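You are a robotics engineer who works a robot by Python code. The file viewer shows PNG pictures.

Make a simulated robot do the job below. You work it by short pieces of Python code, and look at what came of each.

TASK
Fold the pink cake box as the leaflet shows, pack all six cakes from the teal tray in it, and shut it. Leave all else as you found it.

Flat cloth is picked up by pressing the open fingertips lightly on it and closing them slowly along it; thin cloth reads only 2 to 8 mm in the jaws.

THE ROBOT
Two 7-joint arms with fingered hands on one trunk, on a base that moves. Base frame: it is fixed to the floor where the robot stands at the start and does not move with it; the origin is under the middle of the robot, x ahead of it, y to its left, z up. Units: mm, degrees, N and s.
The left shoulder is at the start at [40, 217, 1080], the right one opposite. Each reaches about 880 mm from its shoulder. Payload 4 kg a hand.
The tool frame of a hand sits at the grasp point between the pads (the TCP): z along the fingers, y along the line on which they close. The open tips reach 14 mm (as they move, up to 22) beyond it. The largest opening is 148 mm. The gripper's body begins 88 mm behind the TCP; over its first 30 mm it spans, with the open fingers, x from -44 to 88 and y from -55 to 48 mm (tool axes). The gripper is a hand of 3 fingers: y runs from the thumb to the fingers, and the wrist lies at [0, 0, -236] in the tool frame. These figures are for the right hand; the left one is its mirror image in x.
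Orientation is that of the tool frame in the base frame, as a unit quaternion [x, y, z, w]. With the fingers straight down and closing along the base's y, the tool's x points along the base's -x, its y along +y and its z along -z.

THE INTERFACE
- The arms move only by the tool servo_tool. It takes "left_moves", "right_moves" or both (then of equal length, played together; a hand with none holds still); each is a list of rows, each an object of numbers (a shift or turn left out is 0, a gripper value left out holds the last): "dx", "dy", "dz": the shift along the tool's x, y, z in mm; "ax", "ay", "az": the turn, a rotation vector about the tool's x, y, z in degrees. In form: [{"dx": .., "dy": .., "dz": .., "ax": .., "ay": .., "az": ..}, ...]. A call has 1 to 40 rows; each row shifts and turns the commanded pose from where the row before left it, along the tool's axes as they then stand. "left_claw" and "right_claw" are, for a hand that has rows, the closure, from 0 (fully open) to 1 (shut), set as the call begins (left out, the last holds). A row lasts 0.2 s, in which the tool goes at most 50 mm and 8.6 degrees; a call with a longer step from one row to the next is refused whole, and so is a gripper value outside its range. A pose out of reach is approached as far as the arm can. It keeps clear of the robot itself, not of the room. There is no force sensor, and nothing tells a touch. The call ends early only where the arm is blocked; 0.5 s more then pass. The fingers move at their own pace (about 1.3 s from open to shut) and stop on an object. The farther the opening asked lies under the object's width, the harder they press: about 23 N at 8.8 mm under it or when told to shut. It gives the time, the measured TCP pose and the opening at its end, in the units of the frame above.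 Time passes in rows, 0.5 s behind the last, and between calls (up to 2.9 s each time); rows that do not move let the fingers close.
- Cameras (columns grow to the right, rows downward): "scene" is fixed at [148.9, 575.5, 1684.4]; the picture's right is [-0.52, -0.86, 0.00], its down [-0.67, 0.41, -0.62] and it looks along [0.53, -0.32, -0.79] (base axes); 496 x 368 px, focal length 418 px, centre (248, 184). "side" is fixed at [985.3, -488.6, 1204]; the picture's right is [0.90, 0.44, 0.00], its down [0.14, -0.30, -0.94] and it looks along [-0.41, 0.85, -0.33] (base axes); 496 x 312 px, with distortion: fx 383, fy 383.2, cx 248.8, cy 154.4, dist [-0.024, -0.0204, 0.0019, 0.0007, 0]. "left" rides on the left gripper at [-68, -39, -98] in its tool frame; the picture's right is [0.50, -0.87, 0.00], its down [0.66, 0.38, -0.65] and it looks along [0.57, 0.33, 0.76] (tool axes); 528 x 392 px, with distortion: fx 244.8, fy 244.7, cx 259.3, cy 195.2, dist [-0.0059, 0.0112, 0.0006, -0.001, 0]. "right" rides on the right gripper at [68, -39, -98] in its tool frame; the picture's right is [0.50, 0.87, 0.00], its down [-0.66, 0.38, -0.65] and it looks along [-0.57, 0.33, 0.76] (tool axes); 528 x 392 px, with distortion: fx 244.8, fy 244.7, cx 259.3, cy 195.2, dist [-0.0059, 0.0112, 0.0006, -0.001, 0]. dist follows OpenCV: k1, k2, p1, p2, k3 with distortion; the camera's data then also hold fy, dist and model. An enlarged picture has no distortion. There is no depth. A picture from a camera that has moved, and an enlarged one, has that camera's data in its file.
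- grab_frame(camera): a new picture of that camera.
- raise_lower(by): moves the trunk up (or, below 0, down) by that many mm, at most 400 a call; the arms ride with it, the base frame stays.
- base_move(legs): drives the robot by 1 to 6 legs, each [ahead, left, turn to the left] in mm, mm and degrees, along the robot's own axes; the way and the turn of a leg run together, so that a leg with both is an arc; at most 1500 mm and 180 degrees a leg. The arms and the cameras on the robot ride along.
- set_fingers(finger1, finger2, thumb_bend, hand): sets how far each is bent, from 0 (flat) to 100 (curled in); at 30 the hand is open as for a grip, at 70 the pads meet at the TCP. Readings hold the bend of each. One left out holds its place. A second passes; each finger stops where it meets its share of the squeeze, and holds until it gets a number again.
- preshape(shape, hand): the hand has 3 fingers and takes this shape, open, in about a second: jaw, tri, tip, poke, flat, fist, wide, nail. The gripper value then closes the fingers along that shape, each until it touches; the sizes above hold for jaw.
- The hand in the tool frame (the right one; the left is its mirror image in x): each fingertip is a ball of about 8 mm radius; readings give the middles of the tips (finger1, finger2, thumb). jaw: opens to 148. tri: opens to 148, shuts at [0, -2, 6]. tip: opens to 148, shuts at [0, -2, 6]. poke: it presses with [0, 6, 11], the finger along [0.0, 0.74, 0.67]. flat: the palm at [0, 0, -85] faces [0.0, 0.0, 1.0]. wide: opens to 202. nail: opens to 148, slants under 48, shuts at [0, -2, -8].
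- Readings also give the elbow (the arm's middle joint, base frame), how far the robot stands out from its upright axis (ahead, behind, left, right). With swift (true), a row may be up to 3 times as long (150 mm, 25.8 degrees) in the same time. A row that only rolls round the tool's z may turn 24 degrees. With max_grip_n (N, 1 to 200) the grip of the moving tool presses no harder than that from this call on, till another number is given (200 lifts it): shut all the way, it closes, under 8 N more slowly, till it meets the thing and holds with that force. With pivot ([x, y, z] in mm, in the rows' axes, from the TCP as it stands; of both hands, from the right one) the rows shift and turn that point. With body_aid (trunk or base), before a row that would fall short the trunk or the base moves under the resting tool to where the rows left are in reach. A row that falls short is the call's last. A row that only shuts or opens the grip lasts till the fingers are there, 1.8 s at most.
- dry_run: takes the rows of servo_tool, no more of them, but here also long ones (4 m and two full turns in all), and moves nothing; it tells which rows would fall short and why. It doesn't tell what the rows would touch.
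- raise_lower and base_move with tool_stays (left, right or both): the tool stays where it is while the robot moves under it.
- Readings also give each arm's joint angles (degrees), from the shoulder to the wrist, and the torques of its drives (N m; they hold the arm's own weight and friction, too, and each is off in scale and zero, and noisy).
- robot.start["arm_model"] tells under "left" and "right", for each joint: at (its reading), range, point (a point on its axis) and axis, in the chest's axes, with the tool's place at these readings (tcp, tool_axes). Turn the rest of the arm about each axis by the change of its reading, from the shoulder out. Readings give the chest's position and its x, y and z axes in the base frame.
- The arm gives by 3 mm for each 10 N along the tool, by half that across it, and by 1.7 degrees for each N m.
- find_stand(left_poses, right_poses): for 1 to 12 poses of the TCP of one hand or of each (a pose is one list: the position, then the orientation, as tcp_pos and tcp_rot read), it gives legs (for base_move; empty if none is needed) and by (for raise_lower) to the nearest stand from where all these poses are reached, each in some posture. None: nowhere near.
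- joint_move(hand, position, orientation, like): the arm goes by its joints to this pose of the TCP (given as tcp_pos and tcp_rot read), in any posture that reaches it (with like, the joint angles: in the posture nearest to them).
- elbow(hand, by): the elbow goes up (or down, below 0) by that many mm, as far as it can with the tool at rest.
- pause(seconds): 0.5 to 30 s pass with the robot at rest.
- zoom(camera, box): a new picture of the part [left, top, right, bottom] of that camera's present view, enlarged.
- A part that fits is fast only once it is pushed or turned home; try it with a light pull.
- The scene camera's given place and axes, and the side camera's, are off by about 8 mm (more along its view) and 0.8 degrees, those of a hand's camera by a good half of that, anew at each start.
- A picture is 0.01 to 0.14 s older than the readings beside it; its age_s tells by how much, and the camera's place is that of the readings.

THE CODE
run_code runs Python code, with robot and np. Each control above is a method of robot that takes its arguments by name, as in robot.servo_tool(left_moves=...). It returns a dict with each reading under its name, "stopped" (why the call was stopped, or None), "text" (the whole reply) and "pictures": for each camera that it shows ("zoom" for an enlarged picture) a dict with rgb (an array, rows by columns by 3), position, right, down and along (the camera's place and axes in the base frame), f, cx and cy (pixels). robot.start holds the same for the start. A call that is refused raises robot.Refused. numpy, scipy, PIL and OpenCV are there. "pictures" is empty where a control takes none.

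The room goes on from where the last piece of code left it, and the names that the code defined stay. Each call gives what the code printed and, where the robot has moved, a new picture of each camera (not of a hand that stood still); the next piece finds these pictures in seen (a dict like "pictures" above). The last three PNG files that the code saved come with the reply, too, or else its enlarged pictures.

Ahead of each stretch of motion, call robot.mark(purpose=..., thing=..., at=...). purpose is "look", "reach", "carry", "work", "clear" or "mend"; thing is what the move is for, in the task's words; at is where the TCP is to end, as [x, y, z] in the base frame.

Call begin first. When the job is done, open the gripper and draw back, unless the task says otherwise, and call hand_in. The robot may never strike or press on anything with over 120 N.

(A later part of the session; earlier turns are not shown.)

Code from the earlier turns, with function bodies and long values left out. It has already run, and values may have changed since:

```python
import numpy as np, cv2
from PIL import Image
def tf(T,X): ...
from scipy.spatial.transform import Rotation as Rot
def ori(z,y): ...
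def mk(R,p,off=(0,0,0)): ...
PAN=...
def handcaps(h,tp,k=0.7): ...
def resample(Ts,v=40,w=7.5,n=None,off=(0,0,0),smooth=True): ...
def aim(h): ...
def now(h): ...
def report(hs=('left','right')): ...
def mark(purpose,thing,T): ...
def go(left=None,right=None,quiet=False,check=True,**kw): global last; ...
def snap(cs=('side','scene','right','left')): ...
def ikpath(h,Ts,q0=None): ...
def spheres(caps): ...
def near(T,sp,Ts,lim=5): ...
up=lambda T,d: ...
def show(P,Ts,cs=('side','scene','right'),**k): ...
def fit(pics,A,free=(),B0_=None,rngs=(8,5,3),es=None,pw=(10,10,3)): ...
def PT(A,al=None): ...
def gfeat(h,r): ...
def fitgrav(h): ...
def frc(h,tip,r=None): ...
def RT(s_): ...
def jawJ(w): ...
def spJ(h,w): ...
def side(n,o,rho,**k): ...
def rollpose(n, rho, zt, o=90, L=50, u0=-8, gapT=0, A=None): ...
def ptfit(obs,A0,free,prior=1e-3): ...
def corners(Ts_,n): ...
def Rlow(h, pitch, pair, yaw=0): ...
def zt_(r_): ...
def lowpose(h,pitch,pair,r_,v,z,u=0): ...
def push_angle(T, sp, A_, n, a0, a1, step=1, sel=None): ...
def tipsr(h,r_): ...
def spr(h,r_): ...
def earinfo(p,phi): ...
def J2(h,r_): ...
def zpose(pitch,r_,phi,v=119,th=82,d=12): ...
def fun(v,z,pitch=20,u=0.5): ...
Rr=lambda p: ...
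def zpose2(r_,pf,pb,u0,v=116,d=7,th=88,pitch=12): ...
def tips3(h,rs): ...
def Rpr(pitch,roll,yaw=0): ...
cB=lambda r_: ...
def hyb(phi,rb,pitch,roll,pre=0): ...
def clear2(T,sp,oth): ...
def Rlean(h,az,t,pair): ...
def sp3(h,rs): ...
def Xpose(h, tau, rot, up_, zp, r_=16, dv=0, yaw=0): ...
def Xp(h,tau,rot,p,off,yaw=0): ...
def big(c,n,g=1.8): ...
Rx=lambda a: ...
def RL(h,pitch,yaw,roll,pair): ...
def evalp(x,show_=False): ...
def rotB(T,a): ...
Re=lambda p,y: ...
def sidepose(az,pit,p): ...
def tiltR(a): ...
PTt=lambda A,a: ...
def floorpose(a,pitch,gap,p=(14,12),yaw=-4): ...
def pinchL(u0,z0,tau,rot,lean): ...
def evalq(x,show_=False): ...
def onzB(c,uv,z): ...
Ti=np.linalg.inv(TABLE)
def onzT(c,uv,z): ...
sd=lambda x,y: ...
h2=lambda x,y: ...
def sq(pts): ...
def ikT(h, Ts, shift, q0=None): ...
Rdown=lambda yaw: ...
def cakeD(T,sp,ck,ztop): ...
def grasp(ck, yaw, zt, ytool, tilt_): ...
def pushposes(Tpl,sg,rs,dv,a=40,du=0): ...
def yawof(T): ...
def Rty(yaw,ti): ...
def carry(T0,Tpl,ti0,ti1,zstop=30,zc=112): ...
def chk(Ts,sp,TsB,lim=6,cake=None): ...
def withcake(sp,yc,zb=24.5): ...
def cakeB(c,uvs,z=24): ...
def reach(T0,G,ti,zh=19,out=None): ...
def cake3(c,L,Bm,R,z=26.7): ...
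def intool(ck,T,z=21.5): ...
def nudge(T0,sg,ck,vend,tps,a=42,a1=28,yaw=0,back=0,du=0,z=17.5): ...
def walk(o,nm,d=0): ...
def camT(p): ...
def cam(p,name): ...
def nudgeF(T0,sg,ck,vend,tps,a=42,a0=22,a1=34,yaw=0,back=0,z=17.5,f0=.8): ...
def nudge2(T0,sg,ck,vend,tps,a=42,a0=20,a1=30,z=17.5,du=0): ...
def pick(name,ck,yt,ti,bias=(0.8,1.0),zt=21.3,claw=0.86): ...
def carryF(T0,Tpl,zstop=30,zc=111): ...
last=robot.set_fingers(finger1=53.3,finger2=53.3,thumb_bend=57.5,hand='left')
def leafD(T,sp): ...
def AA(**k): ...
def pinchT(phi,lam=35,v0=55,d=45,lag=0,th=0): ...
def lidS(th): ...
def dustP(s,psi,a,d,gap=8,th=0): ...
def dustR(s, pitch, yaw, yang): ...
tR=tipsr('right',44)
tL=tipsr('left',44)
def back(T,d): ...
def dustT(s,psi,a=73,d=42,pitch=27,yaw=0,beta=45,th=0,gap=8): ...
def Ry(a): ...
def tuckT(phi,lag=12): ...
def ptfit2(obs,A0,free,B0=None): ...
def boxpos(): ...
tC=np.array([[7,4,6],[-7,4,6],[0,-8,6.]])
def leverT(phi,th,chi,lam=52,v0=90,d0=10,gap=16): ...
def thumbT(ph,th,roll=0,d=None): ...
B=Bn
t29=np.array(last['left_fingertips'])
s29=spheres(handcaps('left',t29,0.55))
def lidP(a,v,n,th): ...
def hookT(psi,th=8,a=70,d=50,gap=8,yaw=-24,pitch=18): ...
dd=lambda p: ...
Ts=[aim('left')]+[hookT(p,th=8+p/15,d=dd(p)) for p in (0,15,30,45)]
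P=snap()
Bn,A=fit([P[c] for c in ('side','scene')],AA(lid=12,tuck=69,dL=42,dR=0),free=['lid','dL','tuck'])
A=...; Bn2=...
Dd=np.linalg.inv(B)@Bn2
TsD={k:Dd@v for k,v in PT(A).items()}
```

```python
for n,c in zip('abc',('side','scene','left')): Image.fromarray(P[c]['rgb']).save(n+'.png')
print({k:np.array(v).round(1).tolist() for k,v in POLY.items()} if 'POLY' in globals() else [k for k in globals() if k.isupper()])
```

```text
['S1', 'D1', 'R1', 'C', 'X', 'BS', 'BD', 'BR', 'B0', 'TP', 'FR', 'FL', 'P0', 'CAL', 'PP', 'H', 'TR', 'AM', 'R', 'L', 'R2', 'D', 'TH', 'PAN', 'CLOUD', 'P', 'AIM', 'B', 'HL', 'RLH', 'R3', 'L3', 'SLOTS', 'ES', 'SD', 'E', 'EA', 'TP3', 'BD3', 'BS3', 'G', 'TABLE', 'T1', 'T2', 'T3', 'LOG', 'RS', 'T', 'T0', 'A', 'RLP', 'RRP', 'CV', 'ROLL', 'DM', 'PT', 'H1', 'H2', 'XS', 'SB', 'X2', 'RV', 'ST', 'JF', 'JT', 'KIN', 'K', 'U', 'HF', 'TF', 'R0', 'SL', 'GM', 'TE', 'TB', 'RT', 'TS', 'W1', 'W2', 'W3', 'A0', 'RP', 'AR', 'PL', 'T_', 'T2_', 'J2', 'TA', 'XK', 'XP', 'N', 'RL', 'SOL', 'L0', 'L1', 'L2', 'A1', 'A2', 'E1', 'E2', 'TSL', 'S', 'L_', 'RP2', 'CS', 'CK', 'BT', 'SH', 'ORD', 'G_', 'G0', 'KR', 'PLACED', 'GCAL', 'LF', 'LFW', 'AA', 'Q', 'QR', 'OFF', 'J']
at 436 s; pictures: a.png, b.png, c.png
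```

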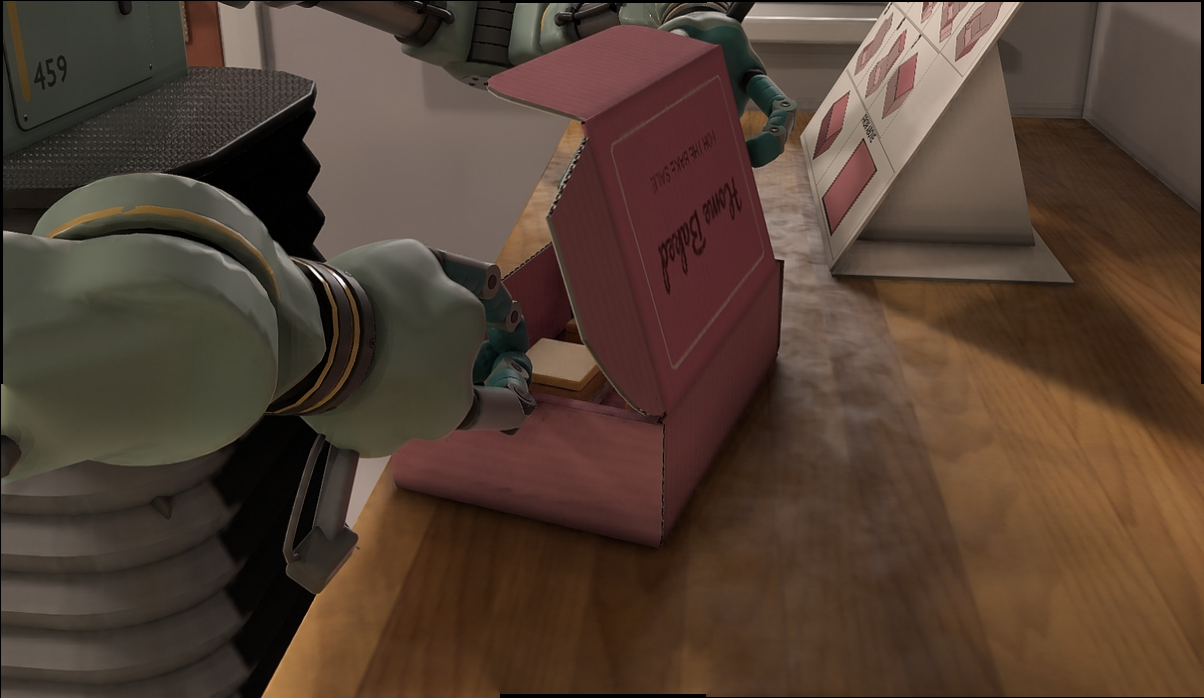

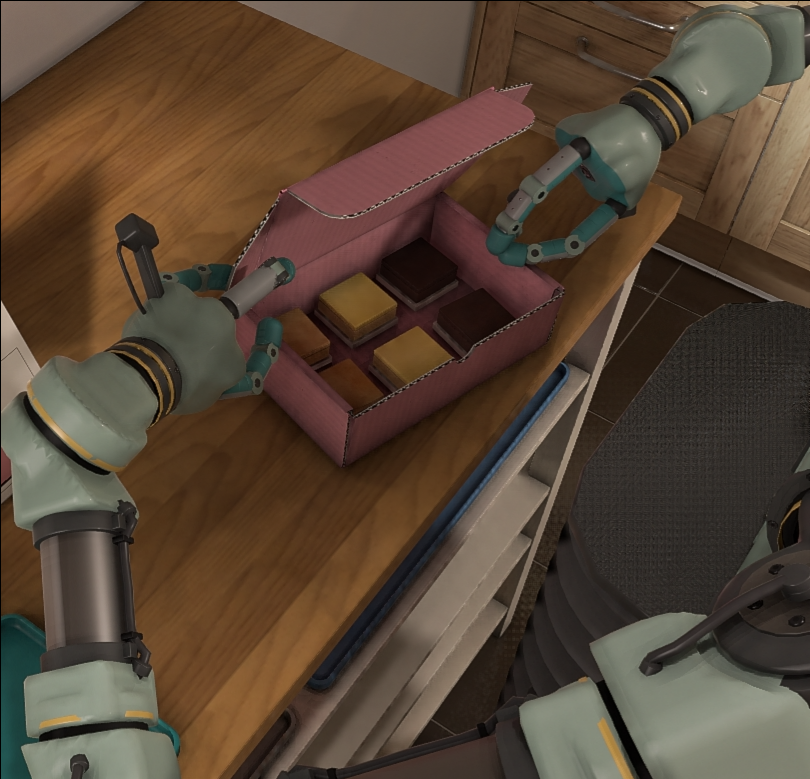

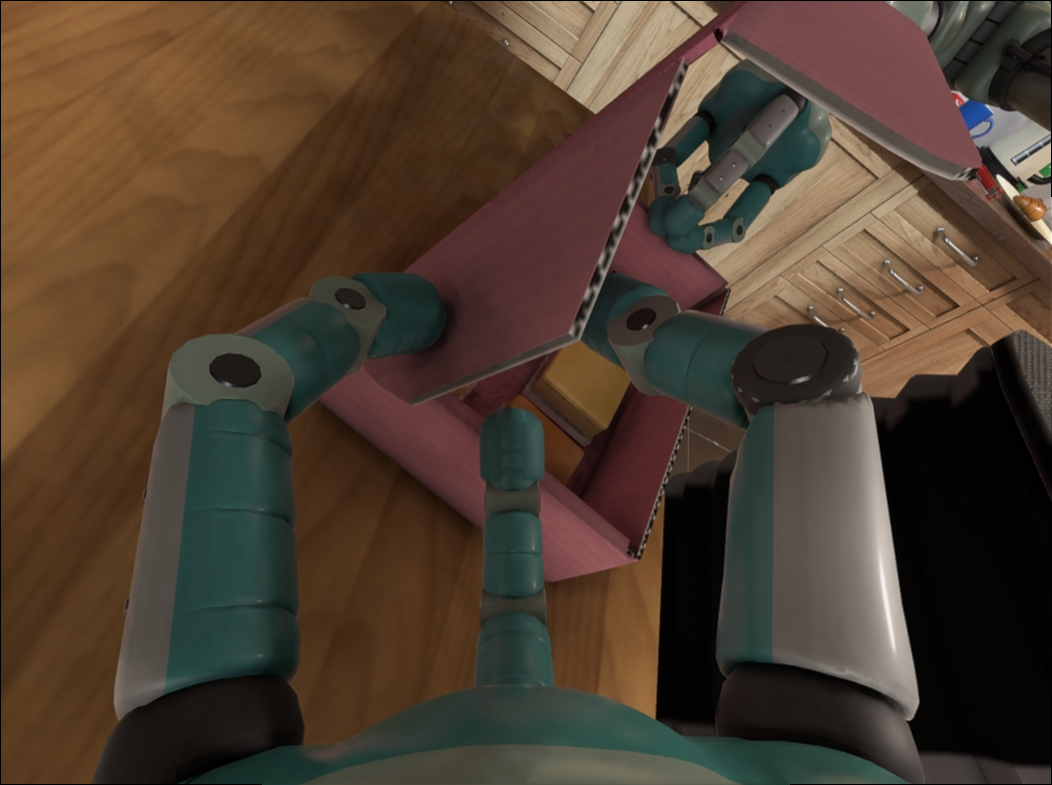

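```python
for n in ('front','back','lid','tuck','dL','dR','base'):
    if n in PAN: print(n,PAN[n][:3],np.array(PAN[n][3]).round(1).tolist())
print(list(PAN))
```

```text
front ('base', (-76, 0), (-1, 0)) [[-76, -114], [-143, -114], [-143, 114], [-76, 114]]
back ('base', (76, 0), (1, 0)) [[76.0, -114.0], [143.5, -114.0], [143.5, 114.0], [76.0, 114.0]]
lid ('back', (143.5, 0), (1, 0)) [[143.5, -106.0], [291.0, -106.0], [291.0, 106.0], [143.5, 106.0]]
tuck ('lid', (291, 0), (1, 0)) [[291.0, -101.5], [333.0, -101.5], [347.0, -95.5], [353.0, -81.5], [353.0, 81.5], [347.0, 95.5], [333.0, 101.5], [291.0, 101.5]]
dL ('lid', (0, 106), (0, 1)) [[146, 106], [284, 106], [264, 164], [209, 164], [185, 151], [168, 139], [156, 128], [149, 117]]
dR ('lid', (0, -106), (0, -1)) [[146, -106], [284, -106], [264, -164], [209, -164], [185, -151], [168, -139], [156, -128], [149, -117]]
base (None, None, None) [[-76.0, -116.5], [76.0, -116.5], [76.0, 116.5], [-76.0, 116.5]]
['base', 'front', 'back', 'lid', 'tuck', 'eFL', 'eBL', 'dL', 'oL', 'sL', 'iL', 'eFR', 'eBR', 'dR', 'oR', 'sR', 'iR']
at 436 s; pictures: none, as the robot has not moved
```

```python
cs_,cn_,cl_=P['side'],P['scene'],P['left']
obs=[(cs_,'back',(143.5,-114),(664,420)),(cs_,'back',(76,-114),(661,545)),(cs_,'back',(143.5,114),(782,261)),(cs_,'back',(76,114),(779,354)),
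(cs_,'lid',(291,-106),(584,122)),(cs_,'lid',(291,106),(719,45)),(cs_,'dR',(264,-164),(549,218)),(cs_,'tuck',(347,-95.5),(489,86)),
(cn_,'front',(-143,114),(350,414)),(cn_,'front',(-76,114),(345,463)),(cn_,'front',(-143,-114),(562,293)),(cn_,'lid',(291,106),(283,191)),(cn_,'lid',(291,-106),(494,89)),(cn_,'dR',(264,-164),(531,84)),
(cl_,'dL',(264,164),(575,338)),(cl_,'dL',(209,164),(413,400)),(cl_,'dL',(284,106),(683,60)),(cl_,'front',(-143,114),(637,556)),(cl_,'tuck',(347,95.5),(972,176))]
Bn,A=ptfit2(obs,AA(lid=17,tuck=66,dL=28,dR=0),['lid','tuck','dL','dR'])
Dd=np.linalg.inv(B)@Bn
TsD={k:Dd@v for k,v in PT(A).items()}
show(P,TsD,('side','scene','left'))
print(near(now('left'),s29,TsD,8))
```

```text
dB [-3.4  1.   2.2] {'lid': 17.2, 'tuck': 59.8, 'dL': 27.3, 'dR': -1.4} res [[-0.4, 2.1], [0.3, -0.7], [-0.9, 1.6], [-2.0, 1.7], [-0.5, 2.2], [0.2, 1.5], [-0.2, 0.9], [-1.0, -0.2], [2.5, 2.1], [-0.4, 3.0], [0.4, -0.4], [-1.8, 2.1], [-1.2, 0.2], [-0.5, 0.1], [-0.8, 0.5], [0.1, 0.6], [-3.2, 1.0], [-1.7, -1.1], [-2.4, -3.3]]
{('f0t', 'dL'): -0.7}
at 436 s; pictures: a.png, b.png, c.png
```

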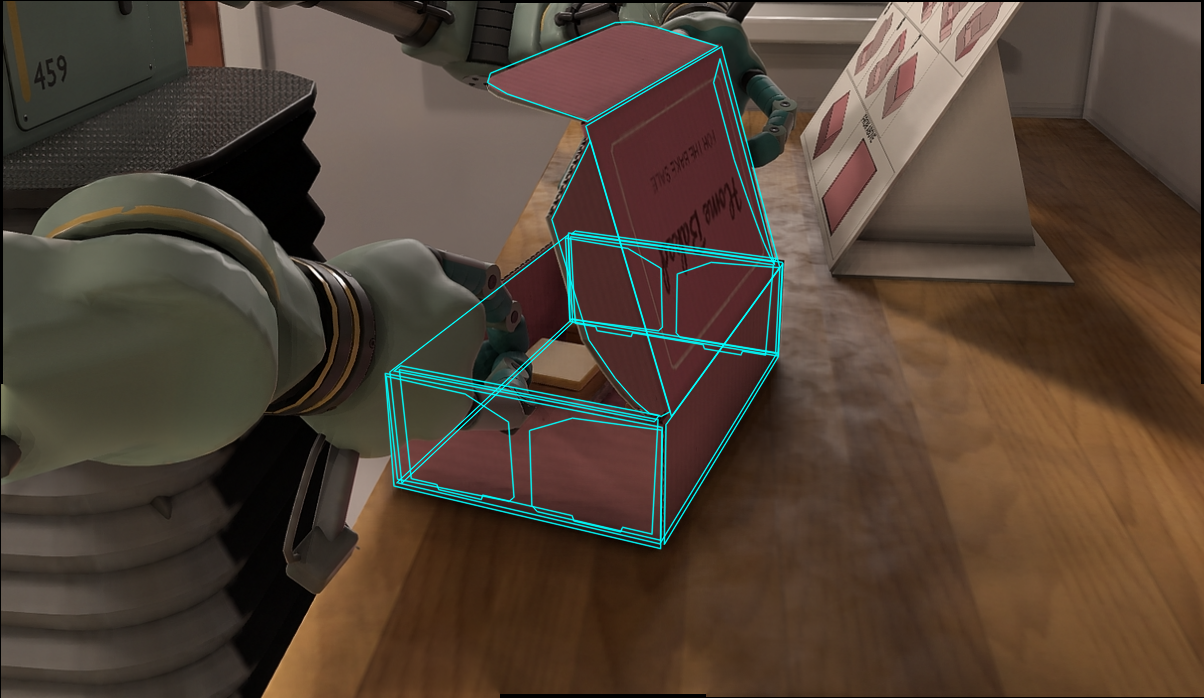

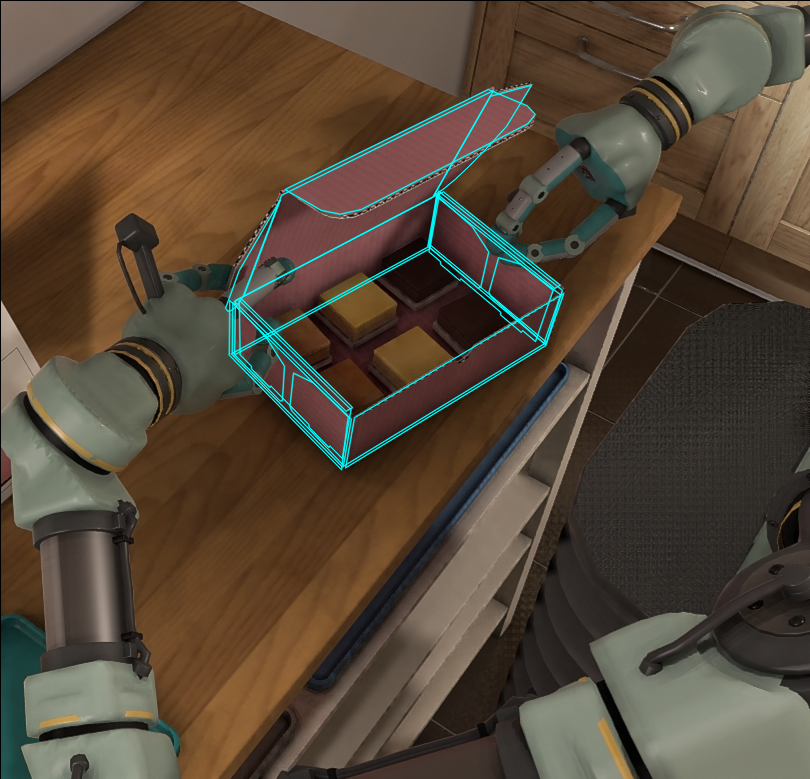

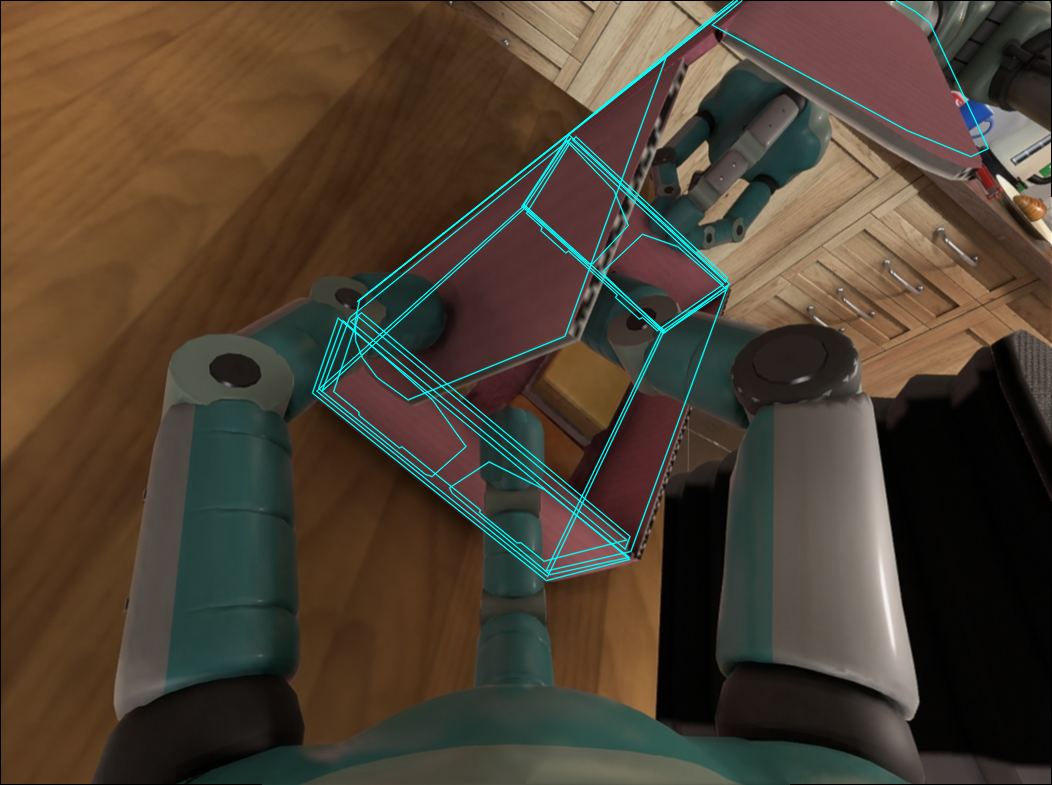

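```python
B=Bn.copy(); BT=Ti@B; TB=np.linalg.inv(BT)
tip=tf(now('left'),t29[0]); print('tip in flap',tf(np.linalg.inv(PT(A)['dL']),tip)-[143.5,106,0])
a0=tf(np.linalg.inv(PT(A)['dL']),tip)[0]-143.5
keys=[(42,16,44),(58,14,44),(75,12,44),(90,11,43),(104,11,43)]
Ts=[aim('left')]+[hookT(p,th=t,a=a0,d=d,yaw=-26) for p,t,d in keys]
for (p,t,d),T in zip([(27,17,0)]+keys,Ts): print(p,tf(T,t29[0]).round(1),chk([T],s29,PT(AA(lid=t,tuck=60,dL=p)),5),leafD(T,s29))
print(ikpath('left',Ts))
```

```text
tip in flap [ 69.78  38.78 -10.19]
27 [ 45.5 143.4 129.6] {('f0t', 'dL'): -1.8} (121, 'f0p')
42 [ 35.3 145.1 126.9] {('f0t', 'dL'): 0.1} (127, 'f0p')
58 [ 27.8 137.4 125.9] {('f0t', 'dL'): -0.0} (136, 'f0p')
75 [ 22.3 126.6 125.9] {('f0t', 'dL'): -0.1} (146, 'f0p')
90 [ 20.5 115.5 126.3] {('f0t', 'dL'): -0.2} (155, 'f0p')
104 [ 19.5 104.8 126.1] {('f0t', 'dL'): -0.2} (163, 'f0p')
[[ 52.  45. -48. 103. -80.  62. -97.   0.]
 [ 49.  47. -47. 109. -84.  56. -89.   0.]
 [ 49.  48. -47. 111. -85.  54. -86.   0.]
 [ 49.  47. -48. 114. -87.  53. -83.   0.]
 [ 49.  47. -49. 115. -89.  52. -80.   0.]
 [ 49.  46. -49. 116. -91.  51. -77.   0.]]
at 436 s; pictures: none, as the robot has not moved
```

```python
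keys=[(42,16,38.5),(58,14,38),(75,12.5,38),(90,12,38),(104,12,38)]
Ts=[aim('left')]+[hookT(p,th=t,a=a0,d=d,gap=7,yaw=-26) for p,t,d in keys]
for (p,t,d),T in zip([(27,17,0)]+keys,Ts): print(p,tf(T,t29[0]).round(1),chk([T],s29,PT(AA(lid=t,tuck=60,dL=p)),5))
mark('work','left dust flap of the cake box',Ts[-1])
go(left=resample(Ts,v=7,off=t29[0]))
P=snap()
A=AA(lid=12,tuck=61,dL=102,dR=0)
print(frc('left',np.array(last['left_fingertips'][0])))
show(P,PT(A),('side','scene','left'))
```

```text
27 [ 45.5 143.4 129.6] {('f0t', 'dL'): -1.8}
42 [ 38.1 140.3 127.7] {('f0t', 'dL'): -0.9}
58 [ 32.2 133.3 127. ] {('f0t', 'dL'): -1.0}
75 [ 27.2 124.  126.7] {('f0t', 'dL'): -1.1}
90 [ 24.3 114.5 126.3] {('f0t', 'dL'): -1.2}
104 [ 23.4 105.1 126.2] {('f0t', 'dL'): -1.2}
t 438.3
left tcp [ -5.4  98.1 128.6] off aim [-0.2  1.1  0. ] [-0.   0.2  0.3] w 40.2 bend [62.0, 59.0, 59.0]
   tips [[18.7, 104.8, 126.9], [-18.6, 93.4, 104.2], [-12.4, 80.5, 150.1]] q [49.7, 46.1, -49.8, 116.6, -91.3, 50.4, -76.1] 
   tq [13.13, 3.28, 5.83, 2.7, 0.62, -0.25, -0.09] tool tips [[-21.2, 12.4, 4.9], [23.9, 13.6, 6.0], [0.1, -28.1, 5.4]]
[-0.8  3.7 -0.5]
at 438 s; pictures: scene, left, side, a.png, b.png, c.png
```

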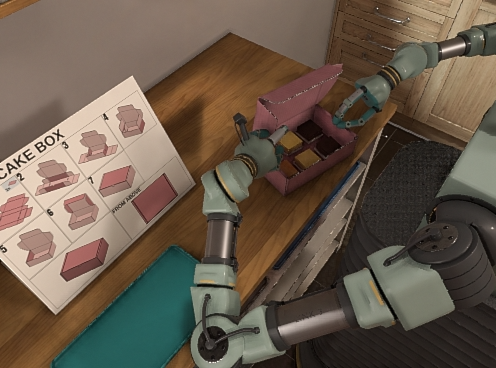

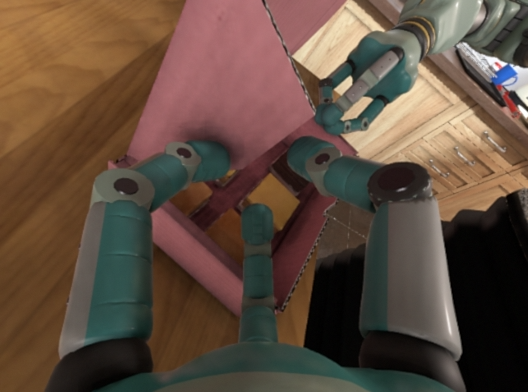

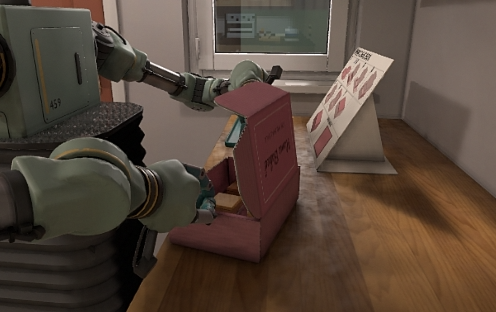

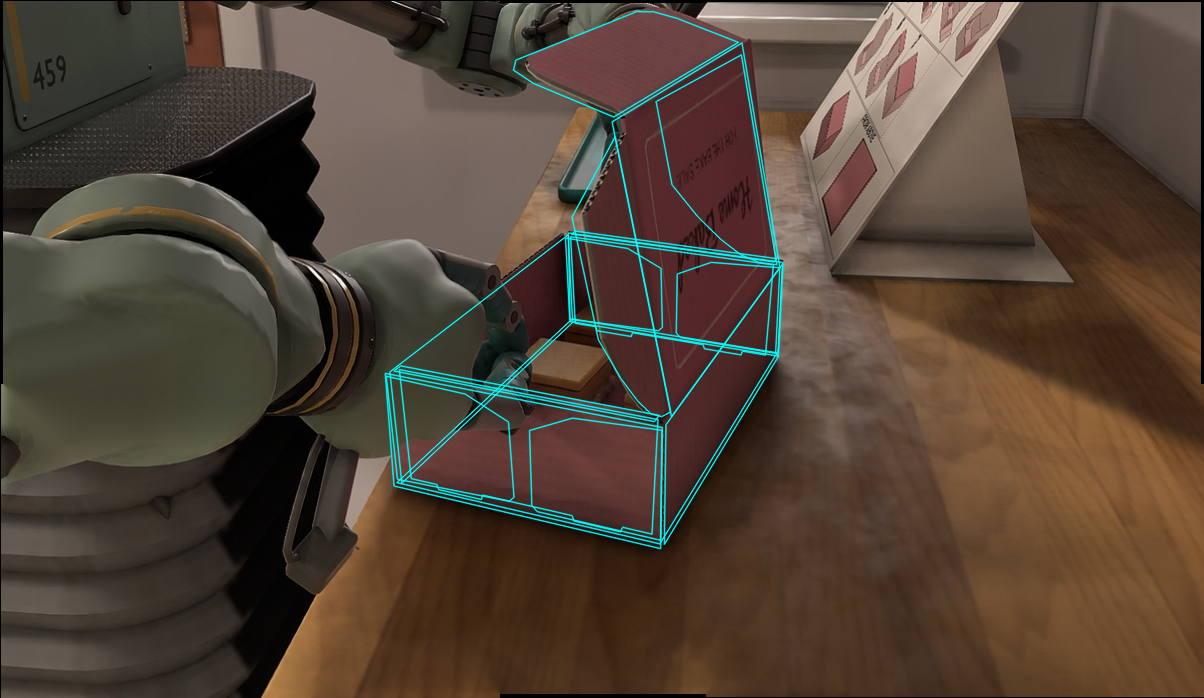

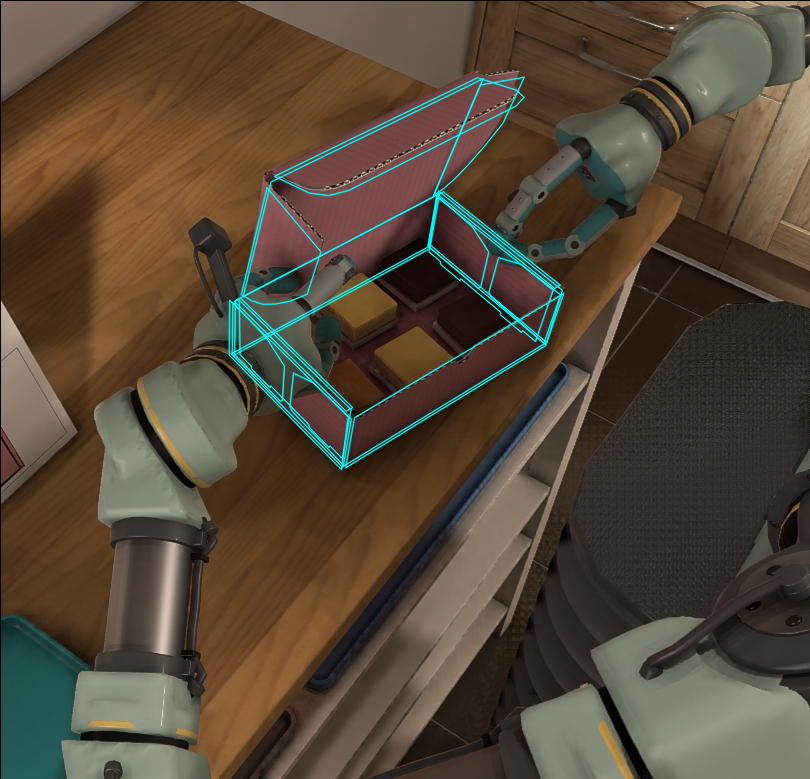

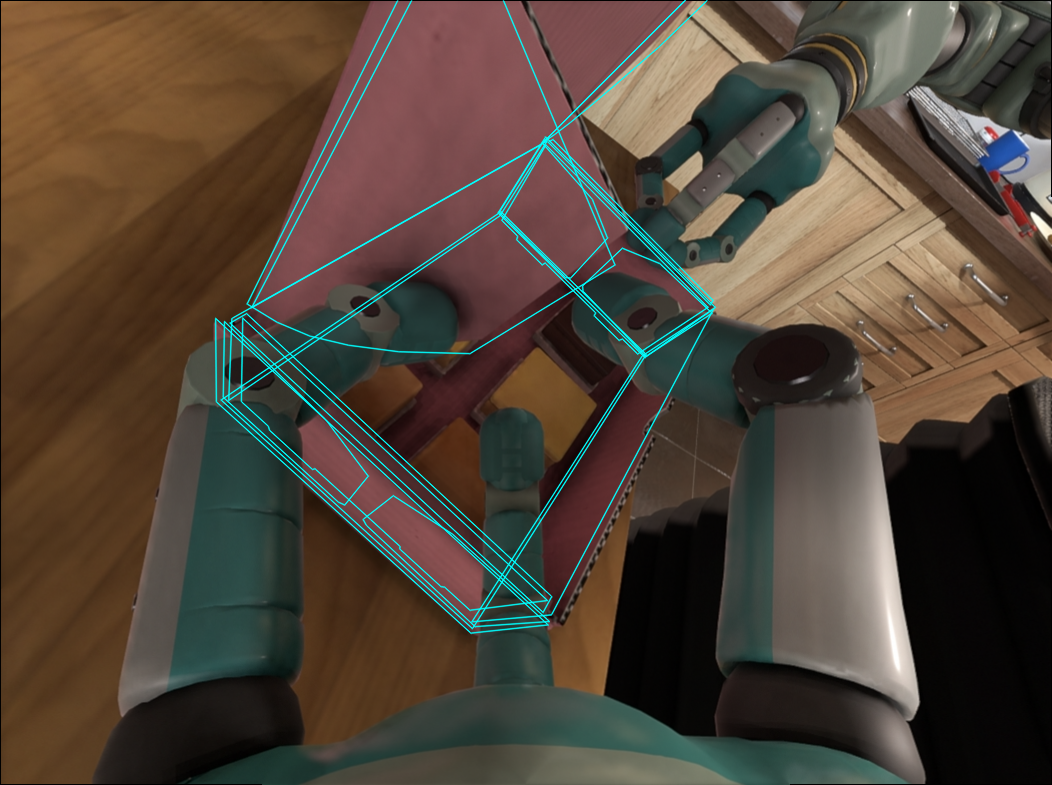

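```python
print(set(s29[2])); print(tC, tL if 'tL' in globals() else None, tR)
obs=[(P['side'],'back',(143.5,-114),(664,420)),(P['side'],'back',(76,-114),(661,545)),(P['side'],'back',(143.5,114),(782,261)),
(P['side'],'lid',(291,-106),(625,116)),(P['side'],'lid',(291,106),(751,41)),(P['side'],'dR',(264,-164),(584,214)),(P['side'],'tuck',(347,-95.5),(527,63)),
(P['scene'],'front',(-143,114),(350,414)),(P['scene'],'front',(-143,-114),(562,293)),(P['scene'],'lid',(291,106),(267,175)),(P['scene'],'lid',(291,-106),(477,73)),(P['scene'],'dL',(264,164),(325,241)),
(P['left'],'dL',(264,164),(634,222)),(P['left'],'front',(-143,114),(558,624))]
Bn,A=ptfit2(obs,AA(lid=10,tuck=60,dL=100,dR=0),['lid','tuck','dL','dR'])
```

```text
{np.str_('cam'), np.str_('f1m'), np.str_('f2m'), np.str_('f0p'), np.str_('f1t'), np.str_('f2p'), np.str_('wrist'), np.str_('f0m'), np.str_('f2t'), np.str_('neck'), np.str_('f0t'), np.str_('palm'), np.str_('f1p')}
[[ 7.  4.  6.]
 [-7.  4.  6.]
 [ 0. -8.  6.]] [[-38.1  22.    6. ]
 [ 38.1  22.    6. ]
 [  0.  -44.    6. ]] [[ 38.1  22.    6. ]
 [-38.1  22.    6. ]
 [  0.  -44.    6. ]]
dB [-0.6  0.9  0.1] {'lid': 9.6, 'tuck': 59.0, 'dL': 108.4, 'dR': -1.7} res [[-0.4, 1.5], [0.4, -1.4], [-1.4, 1.1], [-1.5, 2.0], [-1.6, 0.5], [0.0, 0.7], [-0.1, -0.0], [2.4, 2.9], [0.1, 0.1], [-2.0, 0.8], [-0.7, 0.1], [-1.1, -0.8], [-3.4, -0.3], [-1.1, -1.2]]
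at 438 s; pictures: none, as the robot has not moved
```

```python
tCL=np.array([[-7,4,6],[7,4,6],[0,-8,6.]]); sCL=spheres(handcaps('left',tCL,0.55))
cpL=np.array([0,4,6.])
TsA=PT(AA(lid=9,tuck=59,dL=56,dR=0))
for pitch in (22,27,32):
  for yaw in (-15,-2):
    R_=dustR(1,pitch,yaw,270)
    o=[]
    for v in (108,111,113.5,116,119):
        # drop until contact
        for z in np.arange(95,60,-.25):
            T=mk(R_,[-25,v,z],cpL); n_=near(T,sCL,TsA,0)
            if n_: o.append((v,z,[k for k in n_][:2])); break
    print(pitch,yaw,o)
    T=mk(R_,[-25,113.5,77],cpL); print('   ',ikpath('left',[T]),leafD(T,sCL),near(T,sCL,TsA,15))
```

```text
22 -15 [(108, np.float64(79.0), [('f1m', 'oL'), ('f1m', 'sL')]), (111, np.float64(78.0), [('f1m', 'oL'), ('f1m', 'sL')]), (113.5, np.float64(76.5), [('f1m', 'oL'), ('f1t', 'oL')]), (116, np.float64(76.25), [('f1t', 'oL'), ('f1t', 'sL')]), (119, np.float64(76.0), [('f1t', 'oL'), ('f1t', 'sL')])]
    [[ 49.  46. -52. 106. -81.  64. -72.   0.]] (127, 'cam') {('f0t', 'eFL'): 9.2, ('f1m', 'eFL'): 4.9, ('f1t', 'eFL'): 4.8, ('f0m', 'oL'): 8.1, ('f0t', 'oL'): 1.0, ('f1m', 'oL'): 0.3, ('f1t', 'oL'): 0.5, ('f2t', 'oL'): 13.3, ('f0m', 'sL'): 8.1, ('f0t', 'sL'): 1.0, ('f1m', 'sL'): 0.3, ('f1t', 'sL'): 0.5, ('f2t', 'sL'): 12.1, ('f0m', 'iL'): 14.0, ('f0t', 'iL'): 2.2, ('f1m', 'iL'): 5.1, ('f1t', 'iL'): 1.1, ('f2t', 'iL'): 12.1}
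22 -2 [(108, np.float64(77.0), [('f1m', 'oL'), ('f1m', 'sL')]), (111, np.float64(76.5), [('f1t', 'oL'), ('f1t', 'sL')]), (113.5, np.float64(76.25), [('f0t', 'oL'), ('f1t', 'oL')]), (116, np.float64(76.0), [('f0t', 'oL'), ('f1t', 'oL')]), (119, np.float64(75.75), [('f1t', 'oL'), ('f1t', 'sL')])]
    [[ 55.  41. -55.  94. -78.  82. -91.   0.]] (113, 'wrist') {('f0t', 'eFL'): 9.3, ('f1m', 'eFL'): 8.1, ('f1t', 'eFL'): 5.0, ('f0m', 'oL'): 4.8, ('f0t', 'oL'): 0.7, ('f1m', 'oL'): 3.7, ('f1t', 'oL'): 0.7, ('f2t', 'oL'): 13.4, ('f0m', 'sL'): 4.8, ('f0t', 'sL'): 0.7, ('f1m', 'sL'): 3.7, ('f1t', 'sL'): 0.7, ('f2t', 'sL'): 12.1, ('f0m', 'iL'): 10.5, ('f0t', 'iL'): 1.6, ('f1m', 'iL'): 9.3, ('f1t', 'iL'): 1.5, ('f2t', 'iL'): 12.1}
27 -15 [(108, np.float64(77.5), [('f1m', 'oL'), ('f1m', 'sL')]), (111, np.float64(76.75), [('f1m', 'oL'), ('f1m', 'sL')]), (113.5, np.float64(76.0), [('f0t', 'sL'), ('f1t', 'sL')]), (116, np.float64(76.0), [('f1t', 'sL')]), (119, np.float64(76.0), [('f1t', 'oL'), ('f1t', 'sL')])]
    [[ 53.  46. -55. 108. -85.  66. -67.   0.]] (133, 'cam') {('f0t', 'eFL'): 9.2, ('f1m', 'eFL'): 6.1, ('f1t', 'eFL'): 5.0, ('f0m', 'oL'): 8.8, ('f0t', 'oL'): 1.0, ('f1m', 'oL'): 1.4, ('f1t', 'oL'): 1.0, ('f2t', 'oL'): 13.2, ('f0m', 'sL'): 8.8, ('f0t', 'sL'): 1.0, ('f1m', 'sL'): 1.4, ('f1t', 'sL'): 1.0, ('f2t', 'sL'): 11.8, ('f0m', 'iL'): 14.5, ('f0t', 'iL'): 2.2, ('f1m', 'iL'): 6.0, ('f1t', 'iL'): 1.1, ('f2t', 'iL'): 11.8}
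27 -2 [(108, np.float64(75.75), [('f0t', 'oL'), ('f1t', 'oL')]), (111, np.float64(76.0), [('f0t', 'sL'), ('f1t', 'sL')]), (113.5, np.float64(76.0), [('f0t', 'sL'), ('f1t', 'sL')]), (116, np.float64(76.0), [('f0t', 'oL'), ('f0t', 'sL')]), (119, np.float64(75.75), [('f1t', 'oL'), ('f1t', 'sL')])]
    [[ 58.  41. -58.  96. -81.  81. -87.   0.]] (123, 'palm') {('f0t', 'eFL'): 9.3, ('f1m', 'eFL'): 9.1, ('f1t', 'eFL'): 5.2, ('f0m', 'oL'): 5.7, ('f0t', 'oL'): 1.0, ('f1m', 'oL'): 4.7, ('f1t', 'oL'): 1.0, ('f2t', 'oL'): 13.3, ('f0m', 'sL'): 5.7, ('f0t', 'sL'): 1.0, ('f1m', 'sL'): 4.7, ('f1t', 'sL'): 1.0, ('f2t', 'sL'): 11.8, ('f0m', 'iL'): 11.2, ('f0t', 'iL'): 1.6, ('f1m', 'iL'): 10.0, ('f1t', 'iL'): 1.5, ('f2t', 'iL'): 11.8}
32 -15 [(108, np.float64(76.25), [('f1m', 'oL'), ('f1m', 'sL')]), (111, np.float64(76.0), [('f0t', 'sL')]), (113.5, np.float64(76.0), [('f0t', 'sL'), ('f1t', 'sL')]), (116, np.float64(76.0), [('f1t', 'sL')]), (119, np.float64(75.75), [('f1t', 'oL'), ('f1t', 'sL')])]
    [[ 57.  46. -58. 109. -90.  68. -63.   0.]] (139, 'cam') {('f0t', 'eFL'): 9.2, ('f1m', 'eFL'): 7.2, ('f1t', 'eFL'): 5.3, ('f0m', 'oL'): 9.5, ('f0t', 'oL'): 1.0, ('f1m', 'oL'): 2.5, ('f1t', 'oL'): 1.5, ('f2t', 'oL'): 13.1, ('f0m', 'sL'): 9.5, ('f0t', 'sL'): 1.0, ('f1m', 'sL'): 2.5, ('f1t', 'sL'): 1.0, ('f2t', 'sL'): 11.3, ('f0t', 'iL'): 2.2, ('f1m', 'iL'): 6.8, ('f1t', 'iL'): 1.1, ('f2t', 'iL'): 11.3}
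32 -2 [(108, np.float64(75.75), [('f0t', 'sL'), ('f1t', 'sL')]), (111, np.float64(76.0), [('f0t', 'sL'), ('f1t', 'sL')]), (113.5, np.float64(76.0), [('f0t', 'sL'), ('f1t', 'sL')]), (116, np.float64(76.0), [('f0t', 'oL'), ('f0t', 'sL')]), (119, np.float64(75.75), [('f1t', 'oL'), ('f1t', 'sL')])]
    [[ 62.  41. -60.  98. -84.  82. -83.   0.]] (129, 'palm') {('f0t', 'eFL'): 9.3, ('f1m', 'eFL'): 10.1, ('f1t', 'eFL'): 5.4, ('f0m', 'oL'): 6.5, ('f0t', 'oL'): 1.3, ('f1m', 'oL'): 5.5, ('f1t', 'oL'): 1.3, ('f2t', 'oL'): 13.2, ('f0m', 'sL'): 6.5, ('f0t', 'sL'): 1.0, ('f1m', 'sL'): 5.5, ('f1t', 'sL'): 1.0, ('f2t', 'sL'): 11.4, ('f0m', 'iL'): 11.8, ('f0t', 'iL'): 1.6, ('f1m', 'iL'): 10.6, ('f1t', 'iL'): 1.5, ('f2t', 'iL'): 11.4}
at 438 s; pictures: none, as the robot has not moved
```

```python
rr=34; t34=tipsr('right',rr); s34=spr('right',rr); fm=(t34[0]+t34[1])/2
def cornT(psi,th,a=92,d=42,gam=16,tilt=0,roll=0,gap=8):
    # two fingers on the right flap's outer face, thumb toward the lid's back; gam: yaw toward -n ; tilt: toward -a
    Lr=PT(AA(lid=th))['lid'][:3,:3]; ea=Lr[:,0]; ev=Lr[:,1]; en=-Lr[:,2]
    g=np.radians(gam); z=ev*np.cos(g)-en*np.sin(g); y=-en*np.cos(g)-ev*np.sin(g)
    t=np.radians(tilt); z=z*np.cos(t)-ea*np.sin(t)
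    R_=ori(z,y)@Rot.from_euler('z',roll,degrees=True).as_matrix()
    return mk(R_,dustP(-1,psi,a,d,gap,th),fm)
for psi,th,gam in [(0,10,45),(30,15,40),(60,14,35),(100,10,25),(100,25,20),(100,40,20),(100,48,20)]:
    T=cornT(psi,th,gam=gam,a=88)
    TsA=PT(AA(lid=th,tuck=59,dL=psi,dR=psi))
    tl=tf(np.linalg.inv(TsA['lid']),tf(T,t34)); 
    print(psi,th,'tips',tf(T,t34).round(0).tolist(),'thumb lid a,v,n',np.round([tl[2,0]-143.5,tl[2,1],-tl[2,2]-3],0),near(T,s34,TsA,6)); print('    ',ikpath('right',[T]))
```

```text
0 10 tips [[75.0, -148.0, 125.0], [65.0, -148.0, 183.0], [106.0, -112.0, 161.0]] thumb lid a,v,n [  88. -112.   44.] {('f0t', 'dR'): 0.0, ('f1m', 'dR'): 6.0, ('f1t', 'dR'): 0.0}
     [[ 72.   42.  -71.   53.  -76.  139.  -65.    0.1]]
30 15 tips [[49.0, -147.0, 119.0], [33.0, -147.0, 176.0], [79.0, -114.0, 158.0]] thumb lid a,v,n [  88. -114.   25.] {('f0t', 'dR'): 0.0, ('f1t', 'dR'): 0.0}
     [[ 64.   50.  -61.   72.  -67.  118.  -49.    0.1]]
60 14 tips [[31.0, -135.0, 115.0], [17.0, -135.0, 172.0], [65.0, -106.0, 154.0]] thumb lid a,v,n [  88. -106.    9.] {('f2t', 'lid'): 0.7, ('f0t', 'dR'): -0.0, ('f1t', 'dR'): -0.0, ('f2t', 'dR'): 0.7}
     [[ 57.  53. -54.  82. -62. 105. -40.   0.]]
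100 10 tips [[23.0, -108.0, 116.0], [13.0, -108.0, 174.0], [64.0, -87.0, 153.0]] thumb lid a,v,n [ 88. -87.   2.] {('f2t', 'lid'): -6.3, ('f0t', 'dR'): -0.0, ('f1t', 'dR'): -0.0}
     [[ 47.  55. -46.  92. -55.  86. -26.   0.]]
100 25 tips [[12.0, -108.0, 101.0], [-13.0, -108.0, 154.0], [43.0, -91.0, 148.0]] thumb lid a,v,n [ 88. -91.   3.] {('f2t', 'lid'): -4.6, ('f0t', 'dR'): -0.0, ('f1t', 'dR'): -0.0}
     [[ 40.  60. -42. 103. -55.  73. -31.   0.]]
100 40 tips [[5.0, -108.0, 83.0], [-32.0, -108.0, 128.0], [23.0, -91.0, 137.0]] thumb lid a,v,n [ 88. -91.   3.] {('f2t', 'lid'): -4.6, ('f0t', 'dR'): -0.0, ('f1t', 'dR'): -0.0, ('f0m', 'oR'): -0.2, ('f0t', 'oR'): 1.3, ('f0m', 'sR'): -0.2, ('f0t', 'sR'): 1.3, ('f0m', 'iR'): 5.2, ('f0t', 'iR'): 4.4}
     [[ 38.  63. -42. 109. -57.  66. -40.   0.]]
100 48 tips [[4.0, -108.0, 73.0], [-40.0, -108.0, 113.0], [14.0, -91.0, 129.0]] thumb lid a,v,n [ 88. -91.   3.] {('f2t', 'lid'): -4.6, ('f0m', 'eBR'): 4.7, ('f0t', 'dR'): -0.0, ('f1t', 'dR'): -0.0, ('f0m', 'oR'): -3.3, ('f0t', 'oR'): -7.0, ('f0m', 'sR'): -3.2, ('f0t', 'sR'): -7.0, ('f0m', 'iR'): 3.2, ('f0t', 'iR'): -4.2}
     [[ 36.  65. -43. 112. -59.  61. -45.   0.]]
at 438 s; pictures: none, as the robot has not moved
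```

```python
rr=36; t36=tipsr('right',rr); s36=spr('right',rr)
def cornT(psi,th,a=69,d=39,gam=20,tilt=0,roll=0,gap=8):
    # finger f0 (the lower one) at (a,d) on the right flap, thumb toward the lid's back
    Lr=PT(AA(lid=th))['lid'][:3,:3]; ea=Lr[:,0]; ev=Lr[:,1]; en=-Lr[:,2]
    g=np.radians(gam); z=ev*np.cos(g)-en*np.sin(g); y=-en*np.cos(g)-ev*np.sin(g)
    t=np.radians(tilt); z=z*np.cos(t)-ea*np.sin(t)
    R_=ori(z,y)@Rot.from_euler('z',roll,degrees=True).as_matrix()
    return mk(R_,dustP(-1,psi,a,d,gap,th),t36[0])
def thl(T,th,tp=None):
    tl=tf(np.linalg.inv(PT(AA(lid=th))['lid']),tf(T,t36 if tp is None else tp)); return np.c_[tl[:,0]-143.5,tl[:,1],-tl[:,2]-3].round(0).tolist()
for psi,th,gam,a,d,tilt,roll in [(0,9,25,66,49,0,0),(0,9,25,66,49,0,-8),(0,9,25,66,49,8,0),(30,15,25,66,46,8,0),(60,14,25,66,43,8,0),(103,11,22,67,39,8,0),(100,25,20,69,39,5,0),(100,36,20,69,39,3,0),(100,44,20,69,39,0,0)]:
    T=cornT(psi,th,a,d,gam,tilt,roll)
    TsA=PT(AA(lid=th,tuck=59,dL=psi,dR=psi))
    print(psi,th,'tips',tf(T,t36).round(0).tolist(),'lid',thl(T,th),near(T,s36,TsA,7)); print('    ',ikpath('right',[T]))
```

```text
0 9 tips [[75.0, -155.0, 133.0], [65.0, -155.0, 194.0], [119.0, -132.0, 171.0]] lid [[66.0, -155.0, 8.0], [128.0, -155.0, 8.0], [97.0, -132.0, 57.0]] {('f0m', 'dR'): 4.1, ('f0t', 'dR'): 0.0, ('f1t', 'dR'): 0.9}
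     [[ 55.  54. -49.  75. -59. 104. -35.   0.]]
0 9 tips [[75.0, -155.0, 133.0], [58.0, -159.0, 192.0], [113.0, -134.0, 178.0]] lid [[66.0, -155.0, 8.0], [128.0, -159.0, 0.0], [104.0, -134.0, 53.0]] {('f0m', 'dR'): 4.9, ('f0t', 'dR'): 0.0, ('f1t', 'dR'): -4.2}
     [[ 54.  55. -48.  76. -59. 103. -42.   0.]]
0 9 tips [[75.0, -155.0, 133.0], [62.0, -147.0, 193.0], [117.0, -128.0, 171.0]] lid [[66.0, -155.0, 8.0], [128.0, -147.0, 4.0], [97.0, -128.0, 55.0]] {('f0m', 'dR'): 4.6, ('f0t', 'dR'): 0.0, ('f1t', 'dR'): -3.5}
     [[ 60.  57. -54.  79. -61.  99. -30.   0.]]
30 15 tips [[45.0, -151.0, 126.0], [25.0, -143.0, 185.0], [82.0, -124.0, 168.0]] lid [[66.0, -151.0, -16.0], [128.0, -143.0, -20.0], [97.0, -124.0, 31.0]] {('f0t', 'dR'): 0.0, ('f1t', 'dR'): -6.8}
     [[ 55.  61. -51.  91. -59.  89. -28.   0.]]
60 14 tips [[29.0, -136.0, 122.0], [10.0, -128.0, 181.0], [67.0, -109.0, 164.0]] lid [[66.0, -136.0, -34.0], [128.0, -128.0, -38.0], [97.0, -109.0, 13.0]] {('f2t', 'lid'): 5.4, ('f0t', 'dR'): 0.0, ('f1t', 'dR'): -7.6, ('f2t', 'dR'): 5.4}
     [[ 53.  61. -50.  96. -58.  85. -24.   0.]]
103 11 tips [[24.0, -106.0, 124.0], [9.0, -98.0, 184.0], [65.0, -82.0, 164.0]] lid [[67.0, -106.0, -42.0], [129.0, -98.0, -45.0], [98.0, -82.0, 7.0]] {('f2t', 'lid'): -1.2, ('f0t', 'dR'): -0.0, ('f1t', 'dR'): -5.6}
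     [[ 51.  59. -49.  99. -57.  77. -16.   0.]]
100 25 tips [[11.0, -109.0, 112.0], [-17.0, -103.0, 167.0], [43.0, -88.0, 161.0]] lid [[69.0, -109.0, -42.0], [131.0, -103.0, -43.0], [100.0, -88.0, 8.0]] {('f2t', 'lid'): 0.3, ('f0t', 'dR'): -0.0, ('f1t', 'dR'): -2.8}
     [[ 45.  63. -45. 108. -57.  68. -24.   0.]]
100 36 tips [[3.0, -109.0, 98.0], [-34.0, -106.0, 148.0], [25.0, -89.0, 153.0]] lid [[69.0, -109.0, -42.0], [131.0, -106.0, -43.0], [100.0, -89.0, 9.0]] {('f2t', 'lid'): 0.6, ('f0t', 'dR'): -0.0, ('f1t', 'dR'): -1.5}
     [[ 41.  65. -44. 112. -58.  63. -32.   0.]]
100 44 tips [[-1.0, -109.0, 88.0], [-44.0, -109.0, 133.0], [14.0, -90.0, 145.0]] lid [[69.0, -109.0, -42.0], [131.0, -109.0, -42.0], [100.0, -90.0, 9.0]] {('f2t', 'lid'): 1.2, ('f0t', 'dR'): -0.0, ('f1t', 'dR'): 0.8, ('f0m', 'oR'): 4.4, ('f0t', 'oR'): 6.3, ('f0m', 'sR'): 4.4, ('f0t', 'sR'): 6.3}
     [[ 37.  65. -42. 113. -58.  63. -41.   0.]]
at 438 s; pictures: none, as the robot has not moved
```

```python
B=Bn.copy(); BT=Ti@B; TB=np.linalg.inv(BT)
L0_=aim('left'); R0_=aim('right'); p0=tf(L0_,t29[0]); print(p0, R0_[:3,3])
RL_=L0_[:3,:3]
LA=[L0_,mk(RL_,[23,126,126],t29[0]),mk(RL_,[22,145,126],t29[0]),mk(RL_,[16,158,125],t29[0])]
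RA=[R0_,R0_,R0_,up(R0_,[0,-14,34])]
pinL=mk(dustR(1,30,-10,270),[-22,114,76],cpL)
LB=[LA[-1],mk(dustR(1,24,-18,285),[-22,135,108],cpL),up(pinL,[0,0,12]),up(pinL,[0,0,0]),up(pinL,[0,0,-9])]
hovR=cornT(0,9,66,49,25,0,5,gap=18)
RB=[RA[-1],mk(dustR(-1,18,3,158),[0,-175,140]),mk(dustR(-1,10,14,170),[60,-200,158]),up(hovR,[6,-28,0]),hovR]
TsA=PT(AA(lid=9,tuck=59,dL=56,dR=0))
pl=resample(LB,v=[30,20,7,5],off=cpL); pr=resample(RB,v=[35,35,25,14])
print(len(pl),len(pr))
for T in pl: print(T[:3,3].round(0),near(T,sCL,TsA,5),near(T,s29,TsA,0) if T is pl[0] or T is pl[1] else '',leafD(T,sCL))
for T in pr: print(T[:3,3].round(0),near(T,s36,TsA,8))
print(ikpath('right',pr)); print(ikpath('left',pl))
```

```text
[ 24.22 104.07 126.16] [ -16.51 -109.34   72.92]
9 11
[-13. 150. 127.] {} {} (145, 'f0p')
[-20. 146. 122.] {} {} (148, 'f0p')
[-24. 140. 115.] {}  (147, 'f0p')
[-24. 129. 107.] {}  (146, 'f0p')
[-23. 118.  97.] {}  (140, 'cam')
[-23. 117.  89.] {}  (134, 'cam')
[-23. 117.  83.] {('f0t', 'oL'): 0.5, ('f1m', 'oL'): 3.2, ('f1t', 'oL'): 0.7, ('f0t', 'sL'): 0.5, ('f1m', 'sL'): 3.2, ('f1t', 'sL'): 0.5, ('f0t', 'iL'): 1.7, ('f1t', 'iL'): 0.8}  (131, 'cam')
[-23. 117.  78.] {('f1m', 'eFL'): 4.0, ('f1t', 'eFL'): -0.1, ('f0t', 'oL'): -4.6, ('f1m', 'oL'): -0.2, ('f1t', 'oL'): -4.4, ('f0t', 'sL'): -4.7, ('f1m', 'sL'): -0.2, ('f1t', 'sL'): -4.7, ('f0t', 'iL'): -2.4, ('f1t', 'iL'): -4.0}  (129, 'cam')
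[-23. 117.  73.] {('f0t', 'eFL'): 1.5, ('f1m', 'eFL'): 1.8, ('f1t', 'eFL'): -4.2, ('f0m', 'oL'): 5.0, ('f0t', 'oL'): -8.1, ('f1m', 'oL'): -1.6, ('f1t', 'oL'): -8.3, ('f2t', 'oL'): 4.3, ('f0m', 'sL'): 5.0, ('f0t', 'sL'): -9.0, ('f1m', 'sL'): -1.6, ('f1t', 'sL'): -9.0, ('f2t', 'sL'): 1.6, ('f0t', 'iL'): -4.3, ('f1m', 'iL'): 4.8, ('f1t', 'iL'): -6.7, ('f2t', 'iL'): 1.6}  (127, 'cam')
[ -17. -123.  107.] {}
[ -12. -151.  125.] {}
[  -2. -172.  138.] {}
[  13. -185.  147.] {}
[  36. -196.  153.] {}
[  59. -200.  158.] {}
[  81. -196.  162.] {}
[ 101. -188.  166.] {}
[ 107. -178.  167.] {}
[ 106. -166.  167.] {}
[ 101. -152.  167.] {}
[[ 56.  79. -67. 132. -76.  33.  72.   0.]
 [ 51.  83. -62. 127. -54.  39.  43.   0.]
 [ 48.  84. -59. 120. -42.  48.  22.   0.]
 [ 48.  82. -57. 112. -39.  58.   8.   0.]
 [ 49.  77. -56. 102. -41.  71.  -2.   0.]
 [ 52.  72. -56.  92. -45.  83. -11.   0.]
 [ 56.  65. -56.  82. -49.  94. -21.   0.]
 [ 60.  59. -58.  72. -54. 104. -31.   0.]
 [ 62.  55. -59.  66. -57. 111. -39.   0.]
 [ 62.  54. -58.  68. -57. 109. -37.   0.]
 [ 61.  54. -58.  71. -55. 105. -34.   0.]]
[[ 46.  51. -45. 112. -82.  56. -90.   0.]
 [ 49.  51. -47. 111. -82.  60. -86.   0.]
 [ 52.  50. -50. 109. -82.  65. -82.   0.]
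 [ 55.  47. -53. 107. -84.  68. -77.   0.]
 [ 58.  45. -56. 105. -85.  72. -72.   0.]
 [ 58.  44. -57. 104. -86.  73. -72.   0.]
 [ 57.  44. -57. 104. -86.  73. -73.   0.]
 [ 57.  44. -57. 104. -86.  73. -73.   0.]
 [ 56.  44. -57. 103. -86.  72. -74.   0.]]
at 438 s; pictures: none, as the robot has not moved
```

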